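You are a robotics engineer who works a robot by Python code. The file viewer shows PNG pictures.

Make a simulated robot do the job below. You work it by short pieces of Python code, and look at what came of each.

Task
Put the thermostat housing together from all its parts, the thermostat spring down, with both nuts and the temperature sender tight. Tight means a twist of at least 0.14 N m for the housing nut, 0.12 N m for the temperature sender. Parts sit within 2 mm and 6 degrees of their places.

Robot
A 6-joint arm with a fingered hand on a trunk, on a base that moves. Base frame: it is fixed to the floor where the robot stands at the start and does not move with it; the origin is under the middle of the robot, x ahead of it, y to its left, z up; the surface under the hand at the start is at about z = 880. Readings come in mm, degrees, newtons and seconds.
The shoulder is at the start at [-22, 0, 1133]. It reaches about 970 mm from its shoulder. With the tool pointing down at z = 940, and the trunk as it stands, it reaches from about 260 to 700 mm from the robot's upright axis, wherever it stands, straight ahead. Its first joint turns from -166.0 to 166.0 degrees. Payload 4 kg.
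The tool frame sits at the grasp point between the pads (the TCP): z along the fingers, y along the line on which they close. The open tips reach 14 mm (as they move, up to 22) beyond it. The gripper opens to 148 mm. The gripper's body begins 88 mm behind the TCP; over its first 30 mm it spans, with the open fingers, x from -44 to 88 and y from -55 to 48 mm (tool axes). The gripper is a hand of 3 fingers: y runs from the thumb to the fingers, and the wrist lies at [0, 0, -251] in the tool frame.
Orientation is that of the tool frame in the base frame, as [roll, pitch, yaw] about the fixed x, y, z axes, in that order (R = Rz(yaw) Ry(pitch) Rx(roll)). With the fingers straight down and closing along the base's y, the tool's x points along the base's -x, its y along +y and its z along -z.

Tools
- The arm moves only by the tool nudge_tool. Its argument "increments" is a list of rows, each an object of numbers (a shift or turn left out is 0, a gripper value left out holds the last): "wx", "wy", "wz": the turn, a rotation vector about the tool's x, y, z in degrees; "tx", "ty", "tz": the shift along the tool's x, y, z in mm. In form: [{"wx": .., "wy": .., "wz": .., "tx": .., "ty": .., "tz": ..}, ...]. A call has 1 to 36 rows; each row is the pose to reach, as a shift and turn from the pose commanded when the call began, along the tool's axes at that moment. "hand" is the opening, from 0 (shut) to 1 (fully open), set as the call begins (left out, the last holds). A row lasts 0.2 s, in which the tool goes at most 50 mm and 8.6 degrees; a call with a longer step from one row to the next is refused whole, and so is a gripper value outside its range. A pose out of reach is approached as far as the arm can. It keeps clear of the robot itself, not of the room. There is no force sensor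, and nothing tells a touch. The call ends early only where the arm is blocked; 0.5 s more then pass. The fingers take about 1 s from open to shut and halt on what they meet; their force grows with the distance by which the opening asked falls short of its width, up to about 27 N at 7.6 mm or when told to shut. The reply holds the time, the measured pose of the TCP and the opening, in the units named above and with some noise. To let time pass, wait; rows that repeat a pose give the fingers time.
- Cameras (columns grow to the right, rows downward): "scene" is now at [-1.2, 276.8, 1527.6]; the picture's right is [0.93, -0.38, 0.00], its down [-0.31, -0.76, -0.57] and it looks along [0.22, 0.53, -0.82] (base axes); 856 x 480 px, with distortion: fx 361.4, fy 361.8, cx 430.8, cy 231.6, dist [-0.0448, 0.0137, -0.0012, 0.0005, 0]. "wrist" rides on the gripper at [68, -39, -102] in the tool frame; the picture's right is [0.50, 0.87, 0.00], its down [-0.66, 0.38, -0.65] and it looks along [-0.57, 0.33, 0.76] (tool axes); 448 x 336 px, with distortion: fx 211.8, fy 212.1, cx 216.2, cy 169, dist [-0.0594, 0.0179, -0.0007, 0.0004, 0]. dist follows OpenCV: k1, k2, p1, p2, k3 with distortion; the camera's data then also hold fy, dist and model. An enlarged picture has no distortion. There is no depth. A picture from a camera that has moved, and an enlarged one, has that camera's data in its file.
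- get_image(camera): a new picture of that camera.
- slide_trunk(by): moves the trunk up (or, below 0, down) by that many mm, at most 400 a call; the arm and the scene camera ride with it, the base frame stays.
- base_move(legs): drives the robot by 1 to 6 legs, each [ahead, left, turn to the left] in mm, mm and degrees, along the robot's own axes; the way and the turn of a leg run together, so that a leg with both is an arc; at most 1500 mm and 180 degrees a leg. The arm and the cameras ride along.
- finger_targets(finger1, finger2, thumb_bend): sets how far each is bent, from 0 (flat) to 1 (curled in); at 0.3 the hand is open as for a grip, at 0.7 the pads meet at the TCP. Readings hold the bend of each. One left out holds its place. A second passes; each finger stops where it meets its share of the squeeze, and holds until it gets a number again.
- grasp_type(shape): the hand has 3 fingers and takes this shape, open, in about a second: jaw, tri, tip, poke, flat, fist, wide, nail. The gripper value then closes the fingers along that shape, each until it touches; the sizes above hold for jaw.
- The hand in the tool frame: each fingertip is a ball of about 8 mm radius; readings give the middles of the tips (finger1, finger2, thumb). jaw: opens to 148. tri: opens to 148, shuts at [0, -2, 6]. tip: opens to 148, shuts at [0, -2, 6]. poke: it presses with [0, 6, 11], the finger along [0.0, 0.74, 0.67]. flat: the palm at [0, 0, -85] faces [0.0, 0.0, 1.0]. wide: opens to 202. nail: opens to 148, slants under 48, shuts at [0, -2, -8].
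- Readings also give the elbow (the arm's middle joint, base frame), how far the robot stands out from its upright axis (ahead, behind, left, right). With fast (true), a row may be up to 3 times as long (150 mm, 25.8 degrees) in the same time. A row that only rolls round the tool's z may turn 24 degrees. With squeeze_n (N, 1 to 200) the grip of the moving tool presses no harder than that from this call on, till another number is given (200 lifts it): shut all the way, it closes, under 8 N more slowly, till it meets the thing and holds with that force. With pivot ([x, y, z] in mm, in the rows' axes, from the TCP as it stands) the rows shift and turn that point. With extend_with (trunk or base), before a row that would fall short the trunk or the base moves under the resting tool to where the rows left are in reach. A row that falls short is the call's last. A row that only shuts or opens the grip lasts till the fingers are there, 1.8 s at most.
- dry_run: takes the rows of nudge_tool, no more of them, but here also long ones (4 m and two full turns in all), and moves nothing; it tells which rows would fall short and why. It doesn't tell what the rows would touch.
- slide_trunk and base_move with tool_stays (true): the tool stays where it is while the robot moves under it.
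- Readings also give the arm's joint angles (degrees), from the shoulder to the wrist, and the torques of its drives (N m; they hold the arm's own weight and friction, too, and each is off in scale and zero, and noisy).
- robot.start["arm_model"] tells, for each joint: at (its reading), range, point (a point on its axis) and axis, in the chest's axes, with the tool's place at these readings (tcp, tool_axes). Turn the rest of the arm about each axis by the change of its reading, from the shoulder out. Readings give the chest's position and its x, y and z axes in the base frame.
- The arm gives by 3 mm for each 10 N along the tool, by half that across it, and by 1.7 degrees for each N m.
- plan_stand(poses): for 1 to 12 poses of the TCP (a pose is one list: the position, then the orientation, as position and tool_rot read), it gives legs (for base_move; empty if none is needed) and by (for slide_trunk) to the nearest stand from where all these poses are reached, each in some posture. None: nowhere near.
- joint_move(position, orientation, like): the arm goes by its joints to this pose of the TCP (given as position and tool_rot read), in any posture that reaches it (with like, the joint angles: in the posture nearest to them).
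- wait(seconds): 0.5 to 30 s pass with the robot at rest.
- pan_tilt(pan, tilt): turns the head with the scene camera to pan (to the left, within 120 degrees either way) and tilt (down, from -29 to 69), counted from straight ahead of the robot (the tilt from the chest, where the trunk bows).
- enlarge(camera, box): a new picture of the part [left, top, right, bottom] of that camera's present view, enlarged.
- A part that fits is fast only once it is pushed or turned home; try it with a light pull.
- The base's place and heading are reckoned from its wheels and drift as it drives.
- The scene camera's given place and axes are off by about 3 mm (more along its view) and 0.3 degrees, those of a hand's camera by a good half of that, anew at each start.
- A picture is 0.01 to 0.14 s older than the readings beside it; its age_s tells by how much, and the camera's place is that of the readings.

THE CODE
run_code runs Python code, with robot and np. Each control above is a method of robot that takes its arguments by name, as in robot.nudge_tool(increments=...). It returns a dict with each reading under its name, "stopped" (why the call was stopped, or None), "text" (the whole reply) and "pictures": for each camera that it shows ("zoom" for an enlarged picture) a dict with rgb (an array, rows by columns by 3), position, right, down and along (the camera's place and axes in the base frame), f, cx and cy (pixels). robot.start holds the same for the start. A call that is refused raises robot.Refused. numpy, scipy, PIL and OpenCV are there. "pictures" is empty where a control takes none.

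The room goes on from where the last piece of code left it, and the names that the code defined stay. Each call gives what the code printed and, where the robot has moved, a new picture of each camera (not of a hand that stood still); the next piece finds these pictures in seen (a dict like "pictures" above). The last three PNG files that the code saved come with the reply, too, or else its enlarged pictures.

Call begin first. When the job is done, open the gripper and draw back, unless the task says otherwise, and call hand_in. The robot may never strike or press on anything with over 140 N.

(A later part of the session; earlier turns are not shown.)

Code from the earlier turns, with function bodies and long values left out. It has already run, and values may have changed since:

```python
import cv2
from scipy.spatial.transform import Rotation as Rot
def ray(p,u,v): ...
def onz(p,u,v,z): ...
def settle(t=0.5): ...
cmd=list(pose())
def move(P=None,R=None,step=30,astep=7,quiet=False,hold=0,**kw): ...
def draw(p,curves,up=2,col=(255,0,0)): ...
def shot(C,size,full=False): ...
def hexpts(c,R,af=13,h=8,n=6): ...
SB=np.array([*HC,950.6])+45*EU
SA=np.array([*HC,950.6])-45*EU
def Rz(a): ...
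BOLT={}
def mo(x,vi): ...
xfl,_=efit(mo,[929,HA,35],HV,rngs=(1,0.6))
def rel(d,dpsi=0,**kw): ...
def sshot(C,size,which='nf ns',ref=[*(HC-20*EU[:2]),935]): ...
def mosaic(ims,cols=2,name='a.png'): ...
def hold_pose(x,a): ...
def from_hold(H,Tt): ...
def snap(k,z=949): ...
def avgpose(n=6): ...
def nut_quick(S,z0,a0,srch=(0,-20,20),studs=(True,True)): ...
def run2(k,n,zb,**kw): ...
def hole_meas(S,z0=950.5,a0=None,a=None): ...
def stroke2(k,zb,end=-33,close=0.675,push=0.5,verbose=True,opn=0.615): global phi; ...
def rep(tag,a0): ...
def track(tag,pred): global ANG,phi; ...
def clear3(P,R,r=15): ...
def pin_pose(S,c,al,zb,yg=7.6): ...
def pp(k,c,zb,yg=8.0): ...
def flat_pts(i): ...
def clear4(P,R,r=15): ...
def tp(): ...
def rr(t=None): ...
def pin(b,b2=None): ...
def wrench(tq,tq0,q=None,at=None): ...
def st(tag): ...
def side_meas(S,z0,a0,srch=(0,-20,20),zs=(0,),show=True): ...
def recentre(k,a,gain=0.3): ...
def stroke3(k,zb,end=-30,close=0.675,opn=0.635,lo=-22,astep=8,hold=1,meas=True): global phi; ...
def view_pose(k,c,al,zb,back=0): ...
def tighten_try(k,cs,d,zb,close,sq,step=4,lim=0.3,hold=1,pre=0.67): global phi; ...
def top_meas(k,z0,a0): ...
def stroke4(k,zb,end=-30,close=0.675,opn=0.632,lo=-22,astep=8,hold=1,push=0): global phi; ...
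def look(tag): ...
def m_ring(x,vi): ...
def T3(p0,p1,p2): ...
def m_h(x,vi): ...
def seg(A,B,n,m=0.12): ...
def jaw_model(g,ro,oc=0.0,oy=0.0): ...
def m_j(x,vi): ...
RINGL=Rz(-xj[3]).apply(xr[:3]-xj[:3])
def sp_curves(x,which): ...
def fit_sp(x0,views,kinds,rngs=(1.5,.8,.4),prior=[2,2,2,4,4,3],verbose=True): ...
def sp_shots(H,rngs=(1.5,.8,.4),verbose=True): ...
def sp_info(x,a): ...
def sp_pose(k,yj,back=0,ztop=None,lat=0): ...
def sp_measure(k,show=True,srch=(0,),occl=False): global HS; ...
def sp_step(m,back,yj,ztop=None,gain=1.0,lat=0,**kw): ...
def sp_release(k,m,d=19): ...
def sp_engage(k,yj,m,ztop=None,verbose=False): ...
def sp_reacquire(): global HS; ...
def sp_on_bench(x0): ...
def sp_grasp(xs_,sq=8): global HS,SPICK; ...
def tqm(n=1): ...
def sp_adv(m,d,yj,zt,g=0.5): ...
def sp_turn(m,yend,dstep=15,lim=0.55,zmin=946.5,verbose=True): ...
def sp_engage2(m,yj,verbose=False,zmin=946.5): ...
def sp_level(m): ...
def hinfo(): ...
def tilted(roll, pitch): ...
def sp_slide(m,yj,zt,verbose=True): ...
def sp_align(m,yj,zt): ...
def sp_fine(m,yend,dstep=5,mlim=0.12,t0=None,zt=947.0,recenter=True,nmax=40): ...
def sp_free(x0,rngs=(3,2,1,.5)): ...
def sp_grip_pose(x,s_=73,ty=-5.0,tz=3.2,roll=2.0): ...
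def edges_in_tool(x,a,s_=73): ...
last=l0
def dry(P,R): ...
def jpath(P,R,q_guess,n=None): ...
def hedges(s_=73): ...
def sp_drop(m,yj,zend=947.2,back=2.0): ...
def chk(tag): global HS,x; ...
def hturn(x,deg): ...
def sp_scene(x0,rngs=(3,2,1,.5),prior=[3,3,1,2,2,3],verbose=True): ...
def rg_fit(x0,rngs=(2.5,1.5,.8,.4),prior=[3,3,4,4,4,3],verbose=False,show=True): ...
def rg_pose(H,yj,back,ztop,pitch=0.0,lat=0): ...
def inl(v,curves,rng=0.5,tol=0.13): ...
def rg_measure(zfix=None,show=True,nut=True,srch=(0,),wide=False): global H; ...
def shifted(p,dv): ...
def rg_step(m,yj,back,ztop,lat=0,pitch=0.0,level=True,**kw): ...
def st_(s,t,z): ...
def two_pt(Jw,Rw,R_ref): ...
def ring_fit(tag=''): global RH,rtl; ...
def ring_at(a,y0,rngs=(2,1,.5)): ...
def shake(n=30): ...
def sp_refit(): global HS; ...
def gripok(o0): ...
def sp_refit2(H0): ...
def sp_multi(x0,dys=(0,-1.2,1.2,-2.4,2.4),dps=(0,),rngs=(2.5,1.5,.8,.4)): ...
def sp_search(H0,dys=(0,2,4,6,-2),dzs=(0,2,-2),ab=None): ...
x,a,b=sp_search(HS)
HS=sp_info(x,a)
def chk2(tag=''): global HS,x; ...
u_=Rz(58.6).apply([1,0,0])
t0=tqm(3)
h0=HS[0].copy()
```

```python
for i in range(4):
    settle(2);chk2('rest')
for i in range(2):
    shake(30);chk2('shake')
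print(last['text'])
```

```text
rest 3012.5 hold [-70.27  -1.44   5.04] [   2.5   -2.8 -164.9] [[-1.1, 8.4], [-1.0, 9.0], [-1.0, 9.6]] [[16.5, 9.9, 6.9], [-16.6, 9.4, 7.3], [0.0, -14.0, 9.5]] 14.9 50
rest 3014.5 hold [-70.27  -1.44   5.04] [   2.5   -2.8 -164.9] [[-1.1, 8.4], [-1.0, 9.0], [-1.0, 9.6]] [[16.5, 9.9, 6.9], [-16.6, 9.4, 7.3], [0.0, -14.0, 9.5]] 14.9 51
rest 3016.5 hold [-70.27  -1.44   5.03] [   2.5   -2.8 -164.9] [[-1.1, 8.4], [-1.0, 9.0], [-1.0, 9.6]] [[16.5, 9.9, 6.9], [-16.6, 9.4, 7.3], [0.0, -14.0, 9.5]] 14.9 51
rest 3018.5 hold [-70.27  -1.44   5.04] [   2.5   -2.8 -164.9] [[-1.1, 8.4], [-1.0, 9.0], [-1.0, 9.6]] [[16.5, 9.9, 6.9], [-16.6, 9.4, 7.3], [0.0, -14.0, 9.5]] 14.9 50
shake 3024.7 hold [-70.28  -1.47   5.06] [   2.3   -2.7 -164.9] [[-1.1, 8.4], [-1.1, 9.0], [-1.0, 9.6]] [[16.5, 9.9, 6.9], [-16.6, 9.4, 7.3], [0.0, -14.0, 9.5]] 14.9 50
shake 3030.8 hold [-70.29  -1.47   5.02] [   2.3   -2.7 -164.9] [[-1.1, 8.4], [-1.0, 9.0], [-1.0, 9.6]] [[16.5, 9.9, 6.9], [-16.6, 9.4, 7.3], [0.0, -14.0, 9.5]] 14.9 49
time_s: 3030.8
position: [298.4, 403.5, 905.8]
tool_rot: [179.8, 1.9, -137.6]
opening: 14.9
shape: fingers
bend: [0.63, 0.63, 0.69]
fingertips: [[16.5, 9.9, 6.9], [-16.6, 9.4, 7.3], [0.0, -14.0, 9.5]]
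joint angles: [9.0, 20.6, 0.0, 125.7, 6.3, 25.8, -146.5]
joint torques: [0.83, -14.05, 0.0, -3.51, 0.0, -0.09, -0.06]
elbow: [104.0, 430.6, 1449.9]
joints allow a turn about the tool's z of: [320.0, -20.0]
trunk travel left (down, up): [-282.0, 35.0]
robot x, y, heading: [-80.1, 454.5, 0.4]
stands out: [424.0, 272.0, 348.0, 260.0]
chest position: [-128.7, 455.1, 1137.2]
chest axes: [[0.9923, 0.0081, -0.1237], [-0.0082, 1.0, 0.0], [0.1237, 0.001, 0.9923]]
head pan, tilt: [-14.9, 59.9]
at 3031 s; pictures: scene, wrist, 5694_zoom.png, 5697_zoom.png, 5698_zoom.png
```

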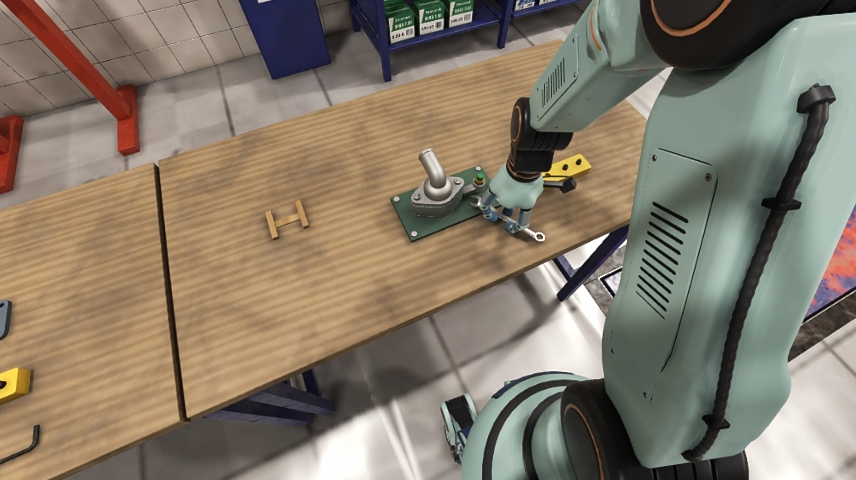

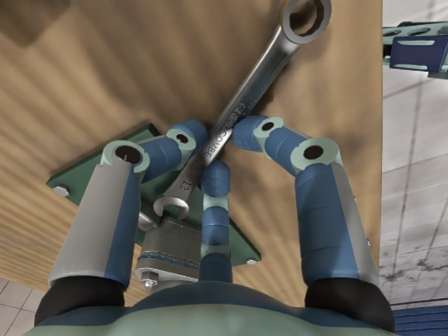

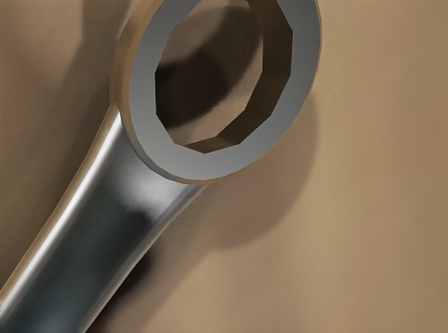

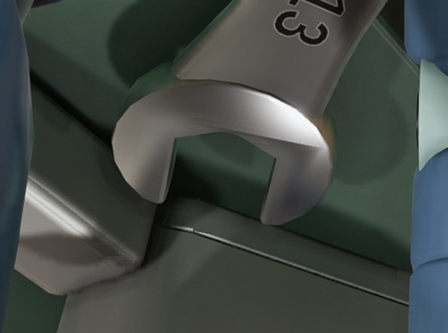

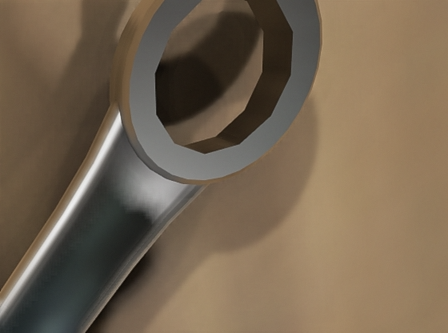

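```python
print([np.array(hedges(s_)).round(1).tolist() for s_ in (53,70,87)])
zs=sshot([383,455,905],110)
zw=shot(np.array([380,455,905.]),80)
def box(z): 
    u=Rz(100.3).apply([1,0,0]);n=np.array([u[1],-u[0],0]);c=np.array([383.2,454.6,z])
    return [np.array([c+u*t+n*s for t in np.linspace(-14,14,15)]) for s in (-8,8)]
mosaic([draw(zs,box(910)),draw(zw,box(910))],cols=1)
```

```text
[[[-17.4, -7.1, 8.7], [-17.4, 4.9, 8.1]], [[-0.4, -7.0, 9.3], [-0.4, 4.9, 8.6]], [[16.6, -7.0, 9.9], [16.6, 5.0, 9.2]]]
at 3031 s; pictures: a.png
```

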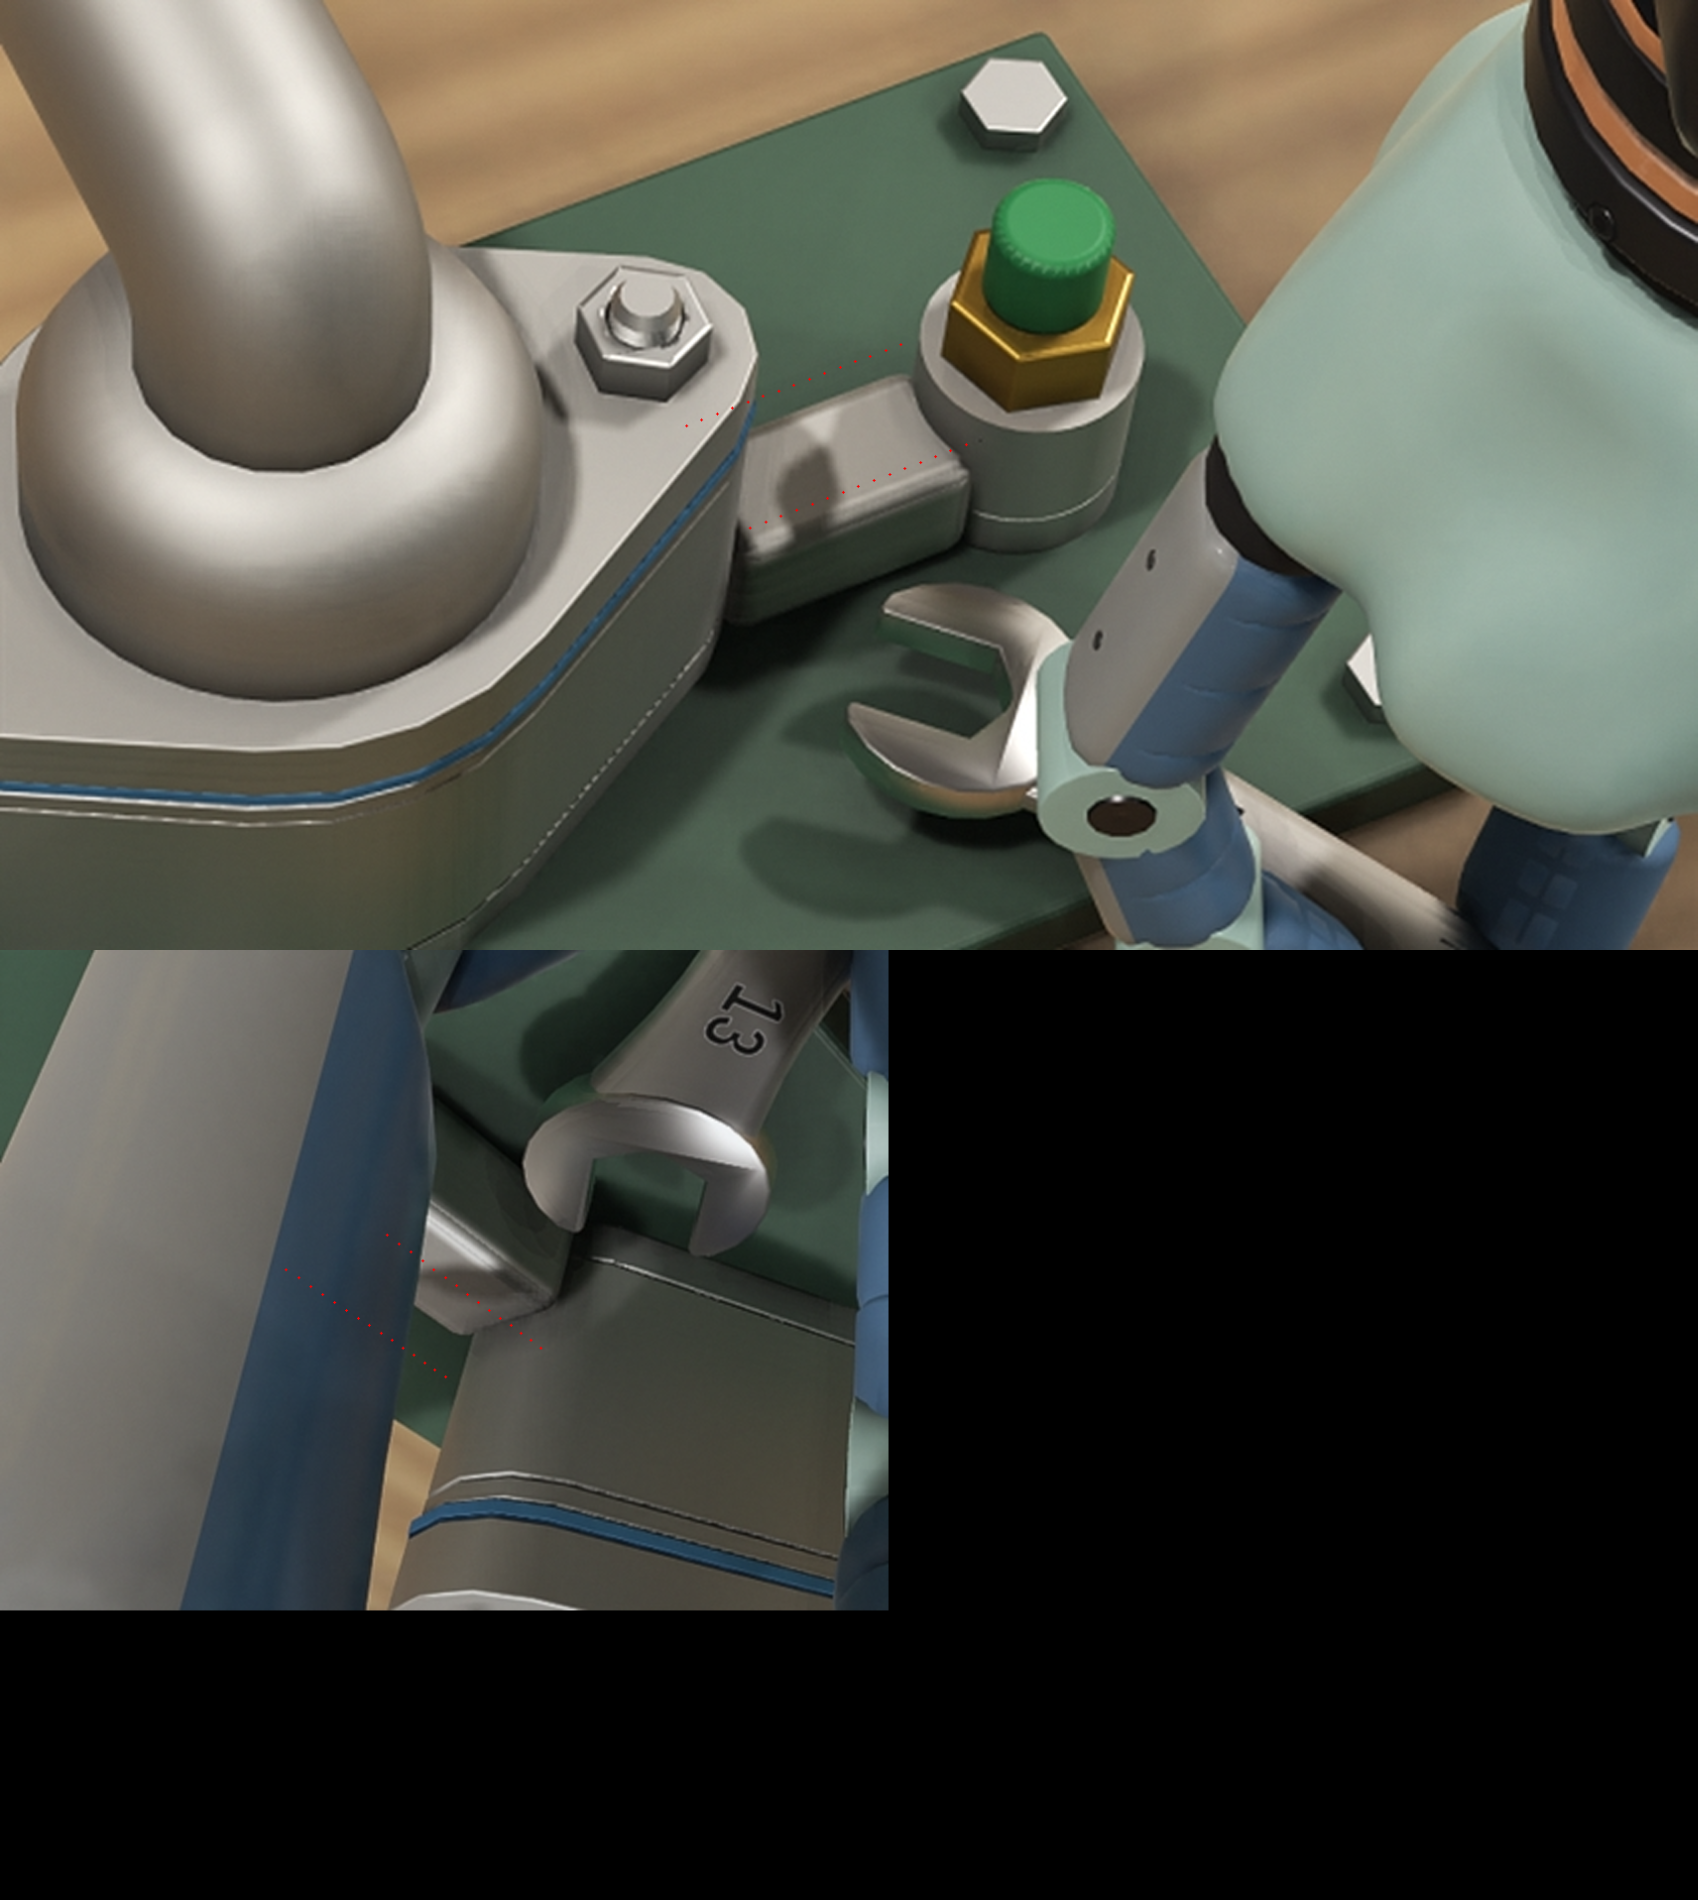

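```python
def jaw_now():
    xx=from_hold(HS,cmd);return xx[:3],Rot.from_rotvec(xx[3:],degrees=True)
def carry(J,yj,pitch=None,roll=None,**kw):
    """bring the held spanner's jaw to J with jaw yaw yj (keeps roll/pitch unless given)"""
    J0,R0=jaw_now();e=R0.as_euler('xyz',degrees=True)
    Rn=Rot.from_euler('xyz',[e[0] if roll is None else roll,e[1] if pitch is None else pitch,yj],degrees=True)
    R=Rn*HS[1].inv();kw.setdefault('step',6);kw.setdefault('astep',3);kw.setdefault('quiet',True)
    return move(np.array(J,float)-R.apply(HS[0]),R,**kw)
J0,R0=jaw_now();print(J0,R0.as_euler('xyz',degrees=True))
zj=J0[2]+1.5
carry([345,425,zj],50);chk2('a')
carry([358,398,zj],22);chk2('b')
carry([378,395,zj],16,hold=2);chk2('c')
zs=sshot([345,395,892],120);zw=shot(np.array([345,395,892.]),60)
circ=[np.array([[345+5*np.cos(t),395+5*np.sin(t),892.5] for t in np.linspace(0,6.28,30)])]
mosaic([draw(zs,circ,up=1),draw(zw,circ)],cols=1)
```

```text
[350.43 449.04 902.28] [ 2.2  -4.48 57.25]
a 3032.1 hold [-70.28  -1.48   4.99] [   2.5   -2.8 -164.9] [[-1.1, 8.4], [-1.0, 9.0], [-0.9, 9.6]] [[16.5, 9.9, 6.9], [-16.6, 9.4, 7.3], [0.0, -14.0, 9.5]] 14.9 50
b 3034.3 hold [-70.28  -1.49   5.02] [   2.3   -2.8 -165. ] [[-1.1, 8.5], [-1.0, 9.1], [-0.9, 9.7]] [[16.5, 9.9, 6.9], [-16.6, 9.4, 7.3], [0.0, -14.0, 9.5]] 14.9 50
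c 3035.6 hold [-70.28  -1.5    5.06] [   2.3   -2.8 -165. ] [[-1.1, 8.5], [-1.0, 9.1], [-0.9, 9.7]] [[16.5, 9.9, 6.9], [-16.6, 9.4, 7.3], [0.0, -14.0, 9.5]] 14.9 51
at 3036 s; pictures: scene, wrist, a.png
```

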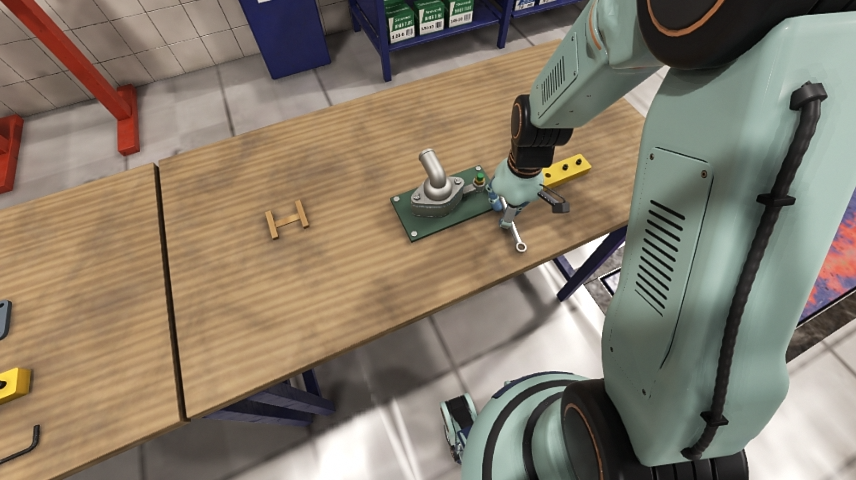

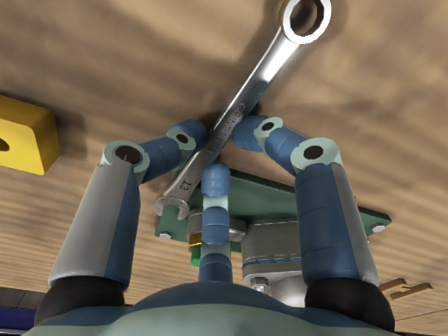

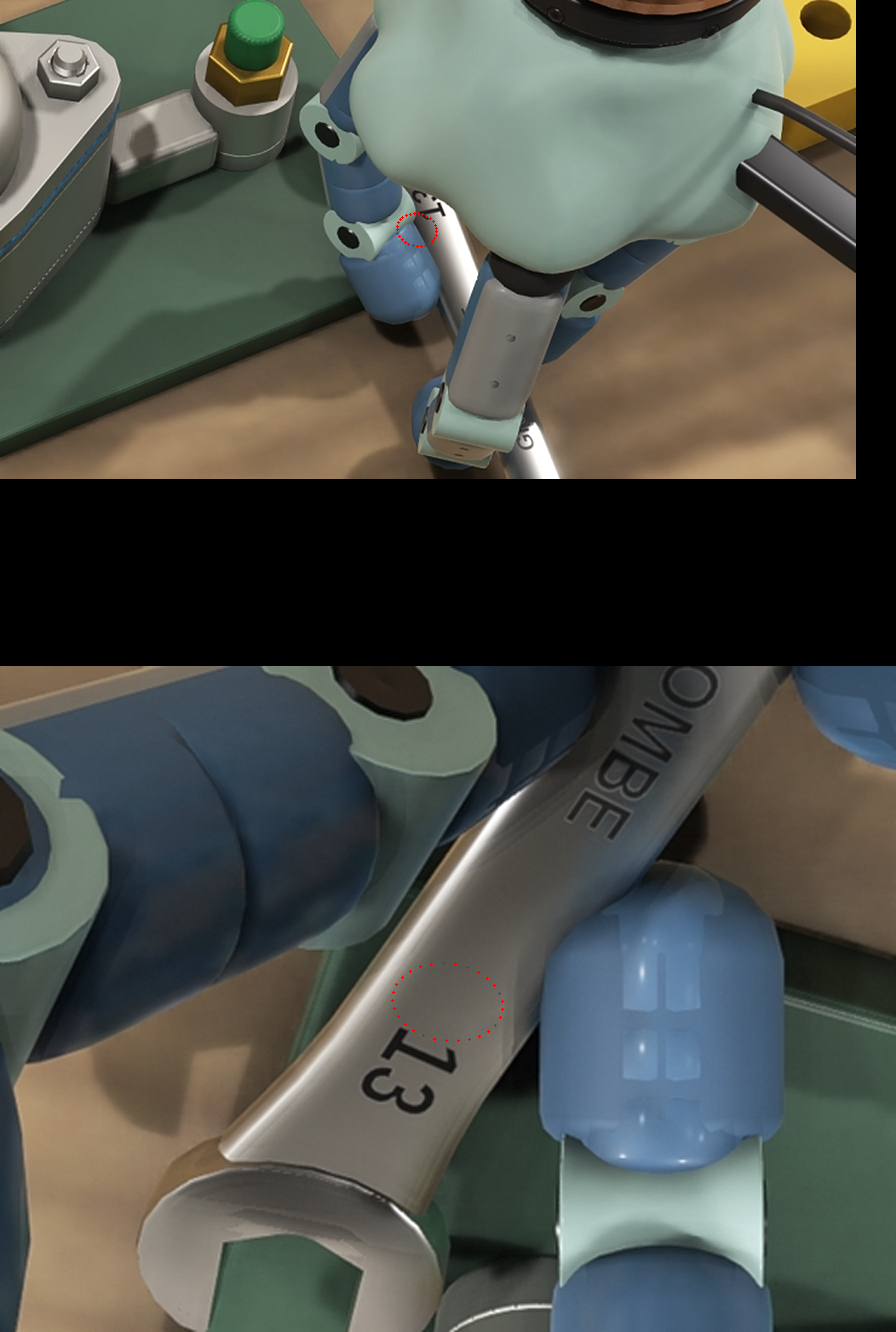

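```python
rel([-14,-14,0],step=6,hold=2,quiet=True)
zs=sshot([345,395,892],110);zw=shot(np.array([345,395,892.]),60)
mosaic([draw(zs,circ,up=1),draw(zw,circ)],cols=1)
```

```text
Traceback (most recent call last):
  File "code282", line 2, in <module>
    zs=sshot([345,395,892],110);zw=shot(np.array([345,395,892.]),60)
  File "code55", line 8, in sshot
    d=locate(b,which,rngs=(3,1.5,0.8),verbose=False);b['position']=b['position']+d
  File "code36", line 36, in locate
    cs=house_curves(which)
  File "code36", line 30, in house_curves
    if 'nb' not in which: c+=[(*circ(xs[:3],xs[3],24),1,'g')]
                                ~~~~^^^^^^^^^^^^^^^^^
TypeError: 'list' object is not callable
at 3037 s; pictures: scene, wrist, 5725_zoom.png
```

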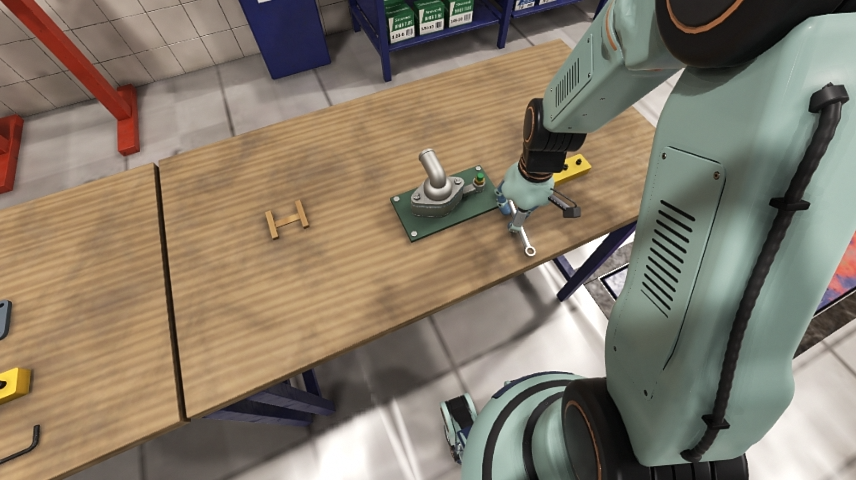

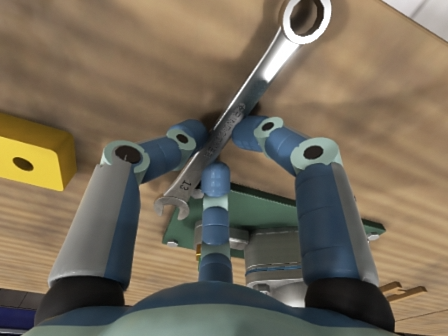

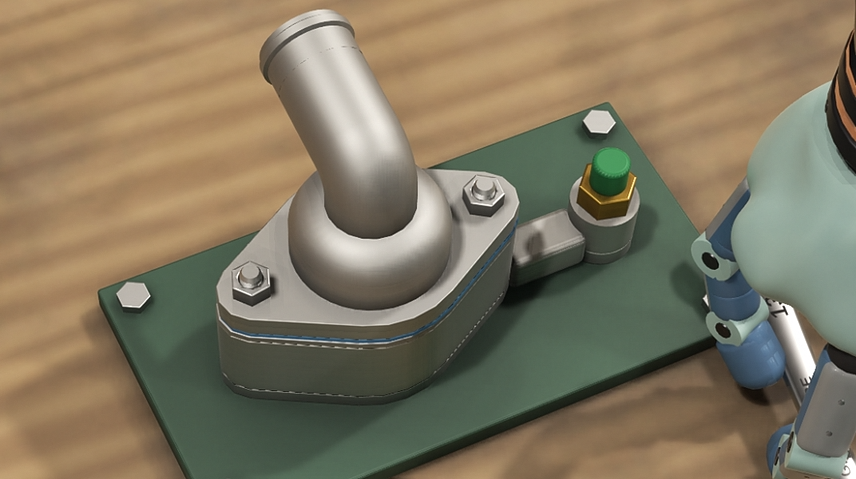

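```python
import linecache,re
def circ(c,r,n=60,a0=0,a1=360,R=None):
    a=np.radians(np.linspace(a0,a1,n,endpoint=(a1-a0)<360))
    P=np.c_[r*np.cos(a),r*np.sin(a),0*a];N=np.c_[np.cos(a),np.sin(a),0*a]
    Tn=np.c_[-np.sin(a),np.cos(a),0*a]
    if R is not None: P=R.apply(P);Tn=R.apply(Tn)
    return P+np.array(c,float),Tn
def house_curves(which='all'):
    c=[(hexpts(b[:3],Rz(b[3]),b[4],n=4)[0],hexpts(b[:3],Rz(b[3]),b[4],n=4)[1],-1,'g') for b in BOLT.values()]
    if 'ns' not in which: c+=[(*circ(SA,2.95,16),-1,'g'),(*circ(SB,2.95,16),-1,'g')]
    if 'nf' not in which: c+=mo(xfl,0)
    return c
print(BOLT)
# guard: names of my helpers, to see if any other was overwritten
defs=set()
for kf,v in list(linecache.cache.items()):
    if kf.startswith('code') and len(v)>2:
        for l in v[2]:
            m_=re.match(r'def (\w+)\(',l)
            if m_: defs.add(m_.group(1))
print([d for d in defs if not callable(globals().get(d))])
zs=sshot([345,395,892],110);print(zs['d'])
```

```text
{'bFL': array([403.39, 605.57, 893.7 ,  39.07,  11.13]), 'bNL': array([311.32, 588.89, 893.54,  41.4 ,  11.12]), 'bNR': array([346.36, 394.86, 893.38,  37.88,  11.27]), 'bFR': array([438.49, 411.49, 893.49,  41.06,  11.29])}
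[]
[ 0.05 -0.22 -0.17]
at 3037 s; pictures: 5728_zoom.png, 5729_zoom.png
```

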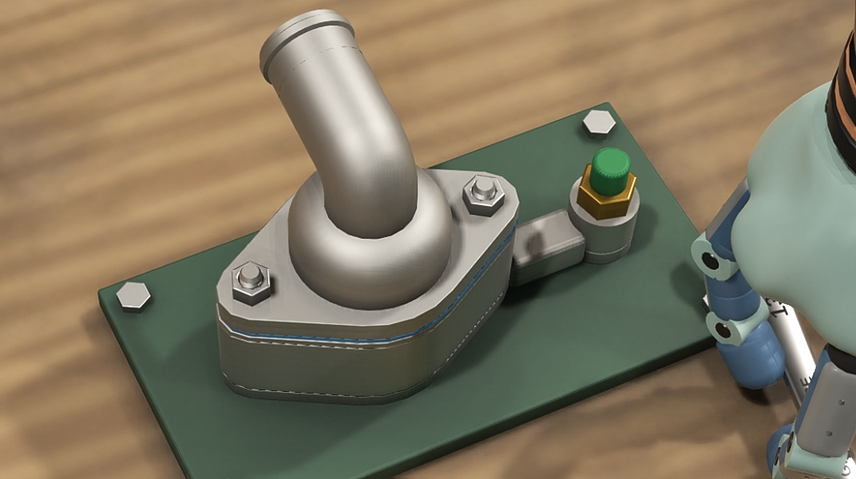

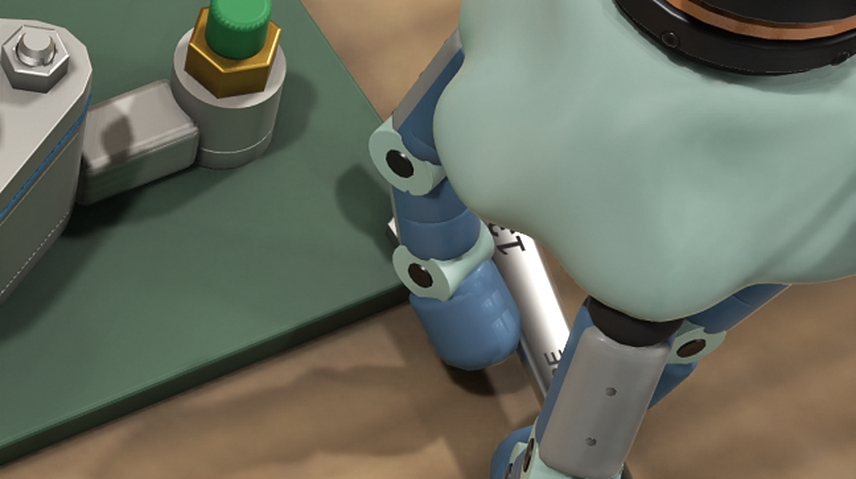

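```python
Bn=BOLT['bNR'][:3]
Jt=Bn+Rz(0.6).apply([28,0,0]);Jt[2]=904.5
carry(Jt,16,pitch=-5.2,roll=-1.4,hold=2);x=chk2('over');print(x[:3],Rot.from_rotvec(x[3:],degrees=True).as_euler('xyz',degrees=True))
d_=Jt-x[:3];d_[2]=0;rel(d_,quiet=True,hold=2)
h0=HS[0].copy()
for i in range(8):
    rel([0,0,-0.7],quiet=True,hold=2);x=chk2('down');print('    ',x[:3].round(1))
    if x[2]<901.3 or np.linalg.norm(HS[0]-h0)>0.5: break
```

```text
over 3038.1 hold [-70.29  -1.5    5.03] [   2.3   -2.8 -165. ] [[-1.1, 8.5], [-1.0, 9.1], [-0.8, 9.7]] [[16.5, 9.9, 6.9], [-16.6, 9.4, 7.3], [0.0, -14.0, 9.5]] 14.9 49
[374.75 395.13 904.63] [-1.38 -5.58 16.08]
down 3039.5 hold [-70.3   -1.51   5.07] [   2.2   -2.7 -165. ] [[-1.1, 8.5], [-1.0, 9.1], [-0.9, 9.7]] [[16.5, 9.9, 6.9], [-16.6, 9.4, 7.3], [0.0, -14.0, 9.5]] 14.9 51
     [374.  394.9 903.6]
down 3040.2 hold [-70.29  -1.5    5.04] [   2.3   -2.8 -165. ] [[-1.1, 8.5], [-1.0, 9.1], [-0.8, 9.7]] [[16.5, 9.9, 6.9], [-16.6, 9.4, 7.3], [0.0, -14.0, 9.5]] 14.9 51
     [374.  394.9 903.4]
down 3040.9 hold [-70.29  -1.5    5.03] [   2.3   -2.8 -165. ] [[-1.1, 8.5], [-1.0, 9.1], [-0.8, 9.7]] [[16.5, 9.9, 6.9], [-16.6, 9.4, 7.3], [0.0, -14.0, 9.5]] 14.9 49
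     [374.8 395.3 902.5]
down 3041.6 hold [-70.29  -1.52   5.09] [   2.2   -2.8 -165. ] [[-1.1, 8.5], [-1.0, 9.1], [-0.9, 9.7]] [[16.5, 9.9, 6.9], [-16.6, 9.4, 7.3], [0.0, -14.0, 9.5]] 14.9 49
     [374.8 395.3 902.2]
down 3042.3 hold [-70.29  -1.53   5.07] [   2.2   -2.8 -165. ] [[-1.1, 8.5], [-1.0, 9.1], [-0.9, 9.7]] [[16.5, 9.9, 6.9], [-16.6, 9.4, 7.3], [0.0, -14.0, 9.5]] 14.9 49
     [375.1 395.3 900.8]
at 3042 s; pictures: scene, wrist, 5750_zoom.png, 5753_zoom.png, 5754_zoom.png
```

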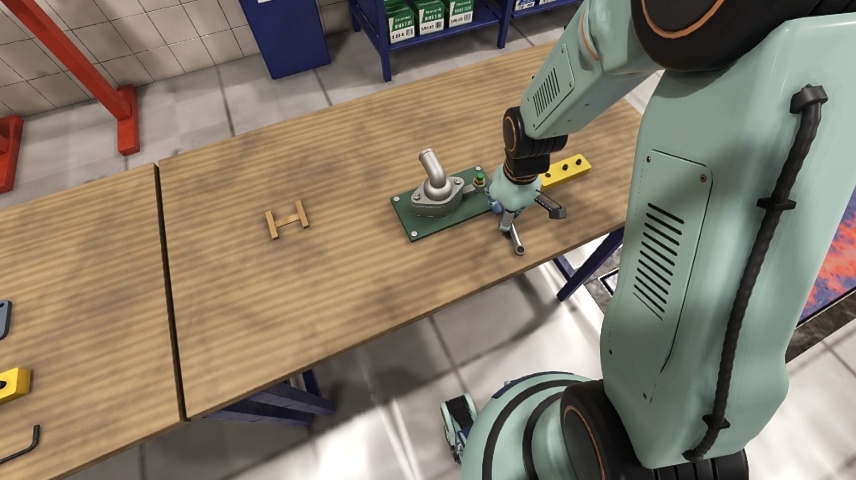

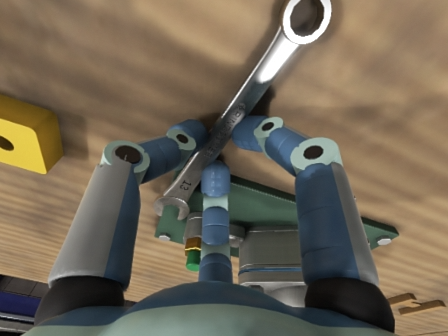

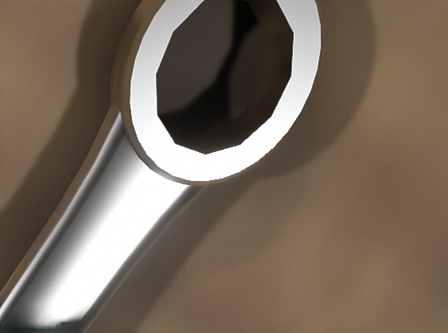

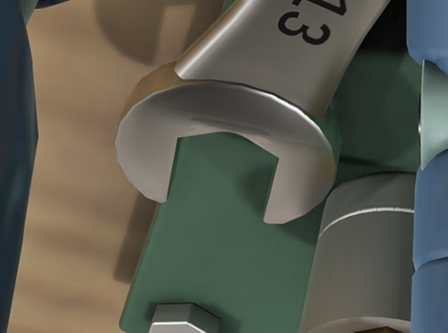

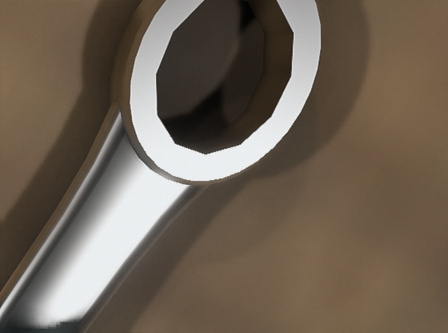

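```python
for i in range(4):
    rel([0,0,-0.6],quiet=True,hold=2);x=chk2('down');R_=Rot.from_rotvec(x[3:],degrees=True);print('    ',x[:3].round(1),(x[:3]+R_.apply(RINGL)).round(1))
    if np.linalg.norm(HS[0]-h0)>0.4: break
```

```text
down 3043.0 hold [-70.29  -1.5    5.03] [   2.3   -2.8 -165. ] [[-1.1, 8.5], [-1.0, 9.1], [-0.8, 9.7]] [[16.5, 9.9, 6.9], [-16.6, 9.4, 7.3], [0.0, -14.0, 9.5]] 14.9 50
     [374.7 395.1 900.8] [224.6 393.4 889.8]
down 3043.7 hold [-70.33  -1.41   5.91] [   2.4   -2.1 -164.9] [[-1.0, 8.6], [-1.0, 9.0], [-0.9, 9.4]] [[16.5, 9.9, 6.9], [-16.6, 9.4, 7.3], [0.0, -14.0, 9.5]] 14.9 50
     [374.7 394.8 898.9] [224.4 393.1 890.1]
at 3044 s; pictures: scene, wrist, 5759_zoom.png, 5762_zoom.png, 5763_zoom.png
```

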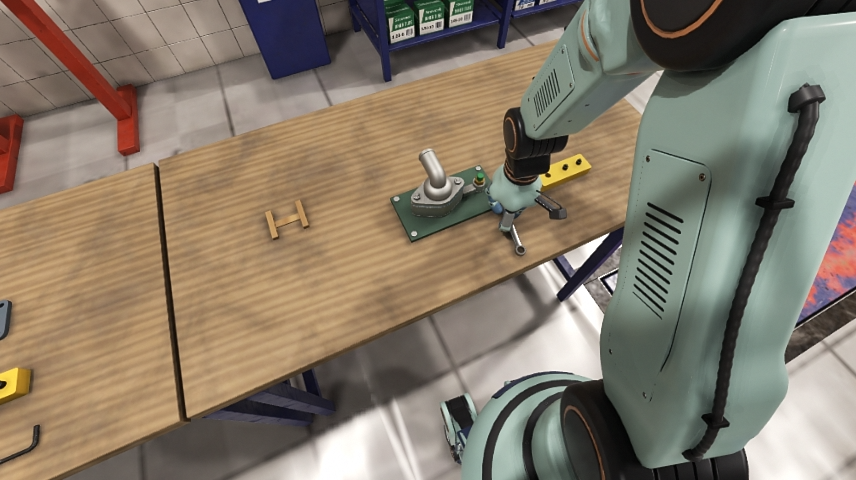

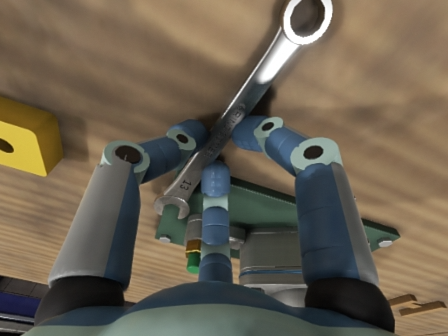

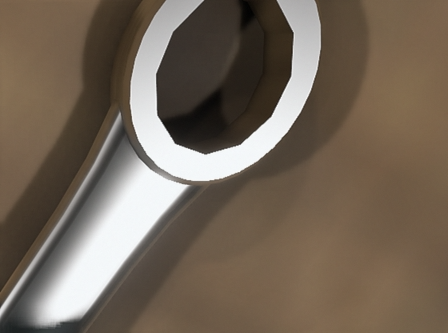

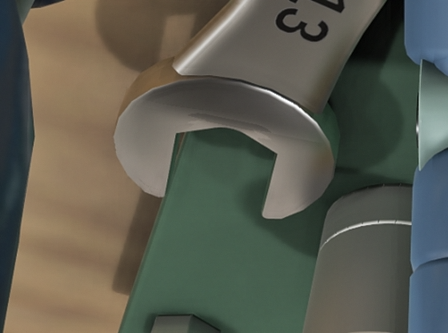

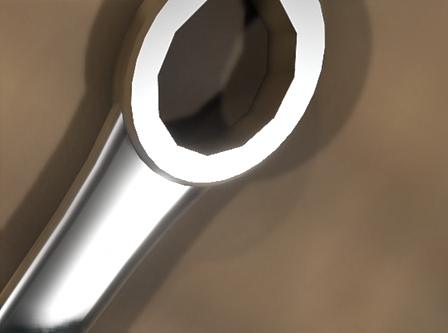

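```python
for i in range(2):
    rel([0,0,-0.6],quiet=True,hold=2);x=chk2('down');R_=Rot.from_rotvec(x[3:],degrees=True);print('    ',x[:3].round(1),(x[:3]+R_.apply(RINGL)).round(1))
```

```text
down 3044.4 hold [-70.33  -1.41   5.82] [   2.4   -2.1 -164.9] [[-1.0, 8.6], [-1.0, 9.1], [-0.9, 9.5]] [[16.5, 9.9, 6.9], [-16.6, 9.4, 7.3], [0.0, -14.0, 9.5]] 14.9 50
     [374.7 394.8 898.9] [224.5 393.1 889.8]
down 3045.1 hold [-70.39  -1.34   6.71] [   2.5   -1.4 -164.9] [[-1.0, 8.8], [-1.0, 9.0], [-0.9, 9.2]] [[16.5, 9.9, 6.9], [-16.6, 9.4, 7.3], [0.0, -14.0, 9.5]] 14.8 51
     [375.1 395.1 896.9] [224.8 393.3 889.4]
at 3045 s; pictures: scene, wrist, 5768_zoom.png, 5771_zoom.png, 5772_zoom.png
```

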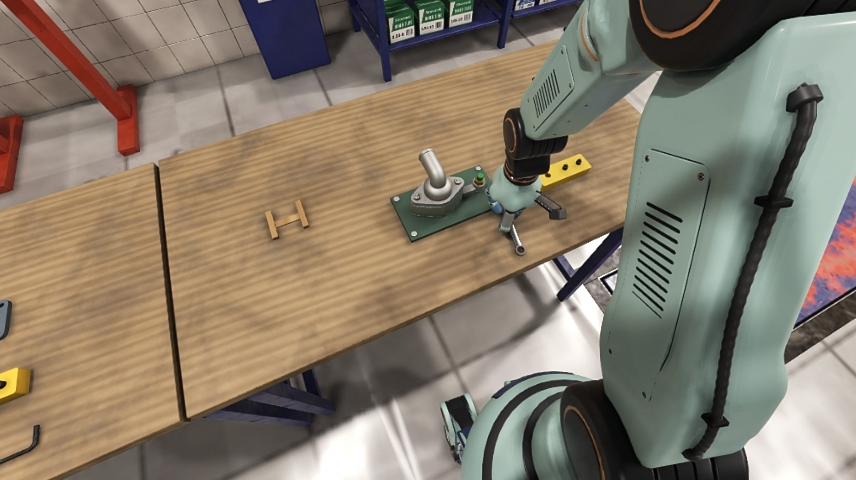

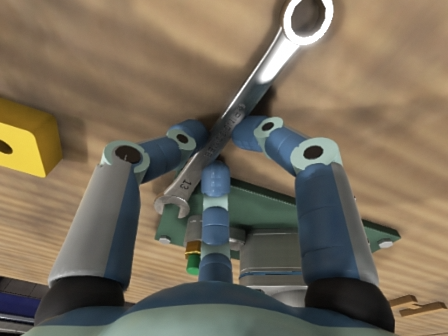

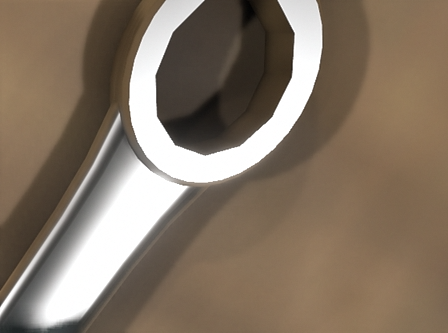

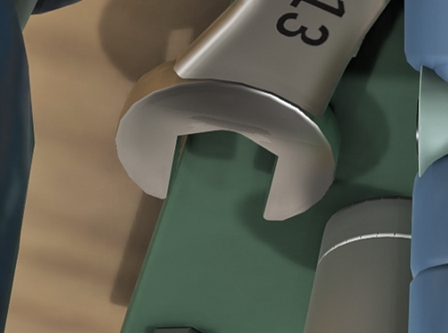

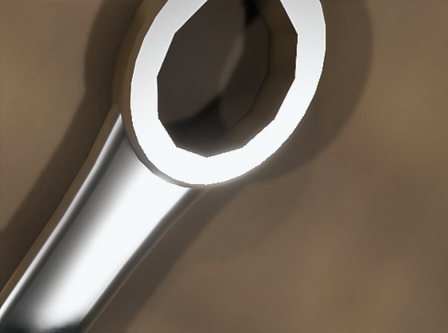

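```python
rel([0,0,9],step=2,hold=2,quiet=True);x=chk2('up');print(x[:3])
carry([352,372,x[2]],0,hold=2);x=chk2('b')
zs=sshot([368,290,895],110);zw=shot(np.array([368,290,895.]),110)
mosaic([cv2.resize(zs['rgb'],None,fx=1.5,fy=1.5),cv2.resize(zw['rgb'],None,fx=2,fy=2)],cols=1)
```

```text
up 3046.6 hold [-70.32  -1.46   5.21] [   2.2   -2.6 -165. ] [[-1.0, 8.5], [-1.0, 9.1], [-0.8, 9.7]] [[16.5, 9.9, 6.9], [-16.6, 9.4, 7.3], [0.0, -14.0, 9.5]] 14.9 49
[374.87 394.95 906.78]
b 3048.3 hold [-70.33  -1.49   5.26] [   2.2   -2.6 -165. ] [[-1.1, 8.5], [-1.0, 9.1], [-0.8, 9.7]] [[16.5, 9.9, 6.9], [-16.6, 9.4, 7.3], [0.0, -14.0, 9.5]] 14.9 51
at 3048 s; pictures: scene, wrist, a.png
```

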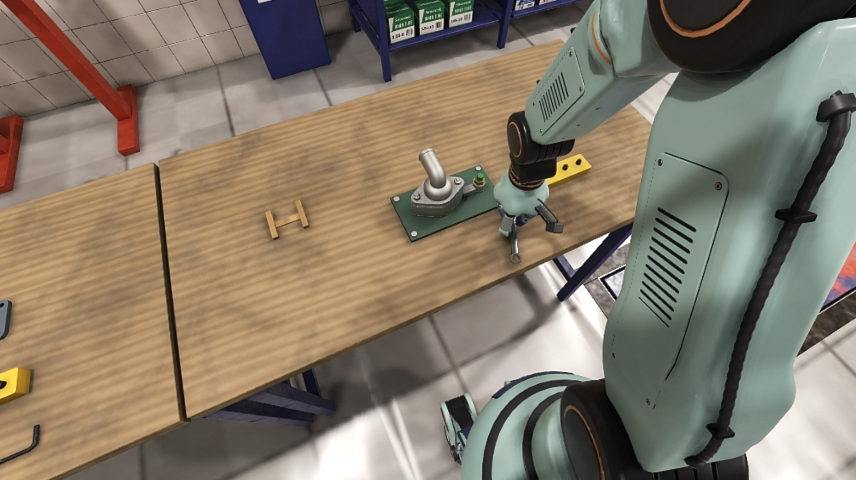

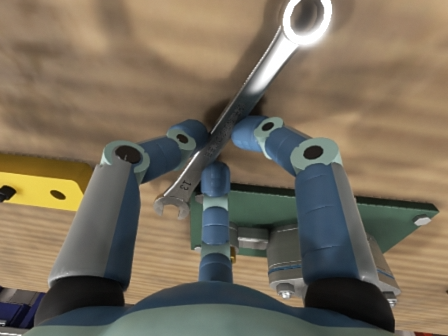

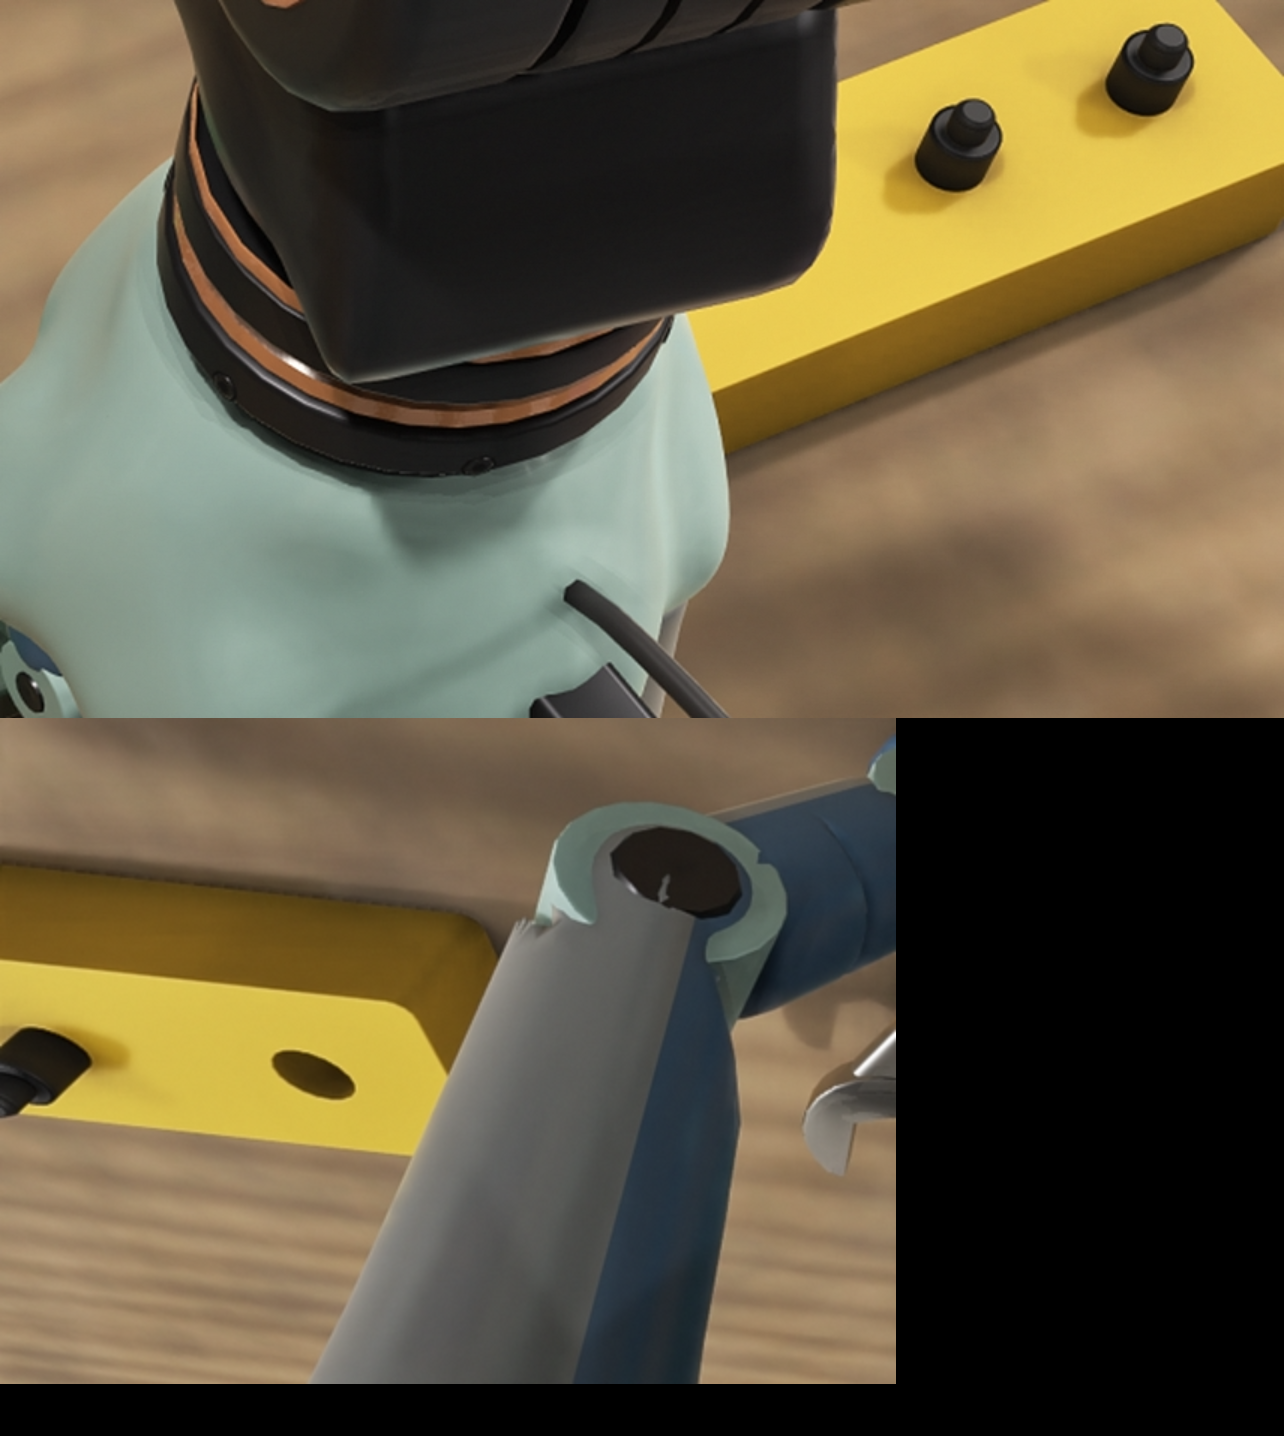

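```python
b1=onz(zw,0,147/2,880.6);b2=onz(zw,220,97,880.6);e_=(b2-b1)/np.linalg.norm(b2-b1);n_=np.array([e_[1],-e_[0],0]);print(b1,b2)
for uv in ((0,121),(192,141)):
    o_,d_=ray(zw,*uv);print((o_+d_*((b1-o_)@n_)/(d_@n_)).round(1))
b1=onz(zs,730/1.5,452/1.5,880.6);b2=onz(zs,1260/1.5,238/1.5,880.6);e_=(b2-b1)/np.linalg.norm(b2-b1);n_=np.array([e_[1],-e_[0],0]);print(b1,b2)
for uv in ((715,392),(1280,165)):
    o_,d_=ray(zs,uv[0]/1.5,uv[1]/1.5);print((o_+d_*((b1-o_)@n_)/(d_@n_)).round(1))
for zt_ in (898,900): print(zt_,[onz(zw,u/2,(v-718)/2,zt_).round(1) for u,v in ((385,1000),(415,1018),(448,1073),(313,1075),(410,1154))])
```

```text
[362.5  211.82 880.6 ] [349.06 286.74 880.6 ]
[359.3 229.7 901.6]
[348.6 289.3 901.4]
[353.29 273.5  880.6 ] [371.7 172.7 880.6]
[351.5 283.1 901.4]
[370.7 178.4 901.6]
898 [array([353.2, 286.6, 898. ]), array([356.3, 290.7, 898. ]), array([369.9, 293.6, 898. ]), array([379.2, 269.1, 898. ]), array([399.2, 281.7, 898. ])]
900 [array([350.5, 288.3, 900. ]), array([353.5, 292.3, 900. ]), array([366.9, 295.2, 900. ]), array([376. , 271.1, 900. ]), array([395.7, 283.5, 900. ])]
at 3048 s; pictures: none, as the robot has not moved
```

```python
carry([358,360,913],-8);x=chk2('a')
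carry([366,315,913],-40);x=chk2('b')
carry([366,277,913],-64.3,pitch=-4.8,roll=-1.3,hold=2);x=chk2('c');R_=Rot.from_rotvec(x[3:],degrees=True);print(x[:3].round(1),(x[:3]+R_.apply(RINGL)).round(1))
```

```text
a 3049.3 hold [-70.33  -1.52   5.24] [   2.1   -2.6 -165. ] [[-1.1, 8.5], [-1.0, 9.1], [-0.9, 9.6]] [[16.5, 9.9, 6.9], [-16.6, 9.4, 7.3], [0.0, -14.0, 9.5]] 14.9 39
b 3051.9 hold [-70.32  -1.51   5.27] [   2.1   -2.6 -165. ] [[-1.1, 8.6], [-1.0, 9.1], [-0.8, 9.7]] [[16.5, 9.9, 6.9], [-16.6, 9.4, 7.3], [0.0, -14.0, 9.5]] 14.9 44
c 3054.2 hold [-70.3   -1.56   5.33] [   2.1   -2.7 -165.1] [[-1.1, 8.7], [-0.9, 9.3], [-0.8, 9.9]] [[16.5, 9.9, 6.9], [-16.6, 9.4, 7.3], [0.0, -14.0, 9.5]] 14.9 35
[366.7 276.6 912.5] [339.8 424.4 903. ]
at 3054 s; pictures: scene, wrist, 5795_zoom.png, 5798_zoom.png, 5799_zoom.png
```

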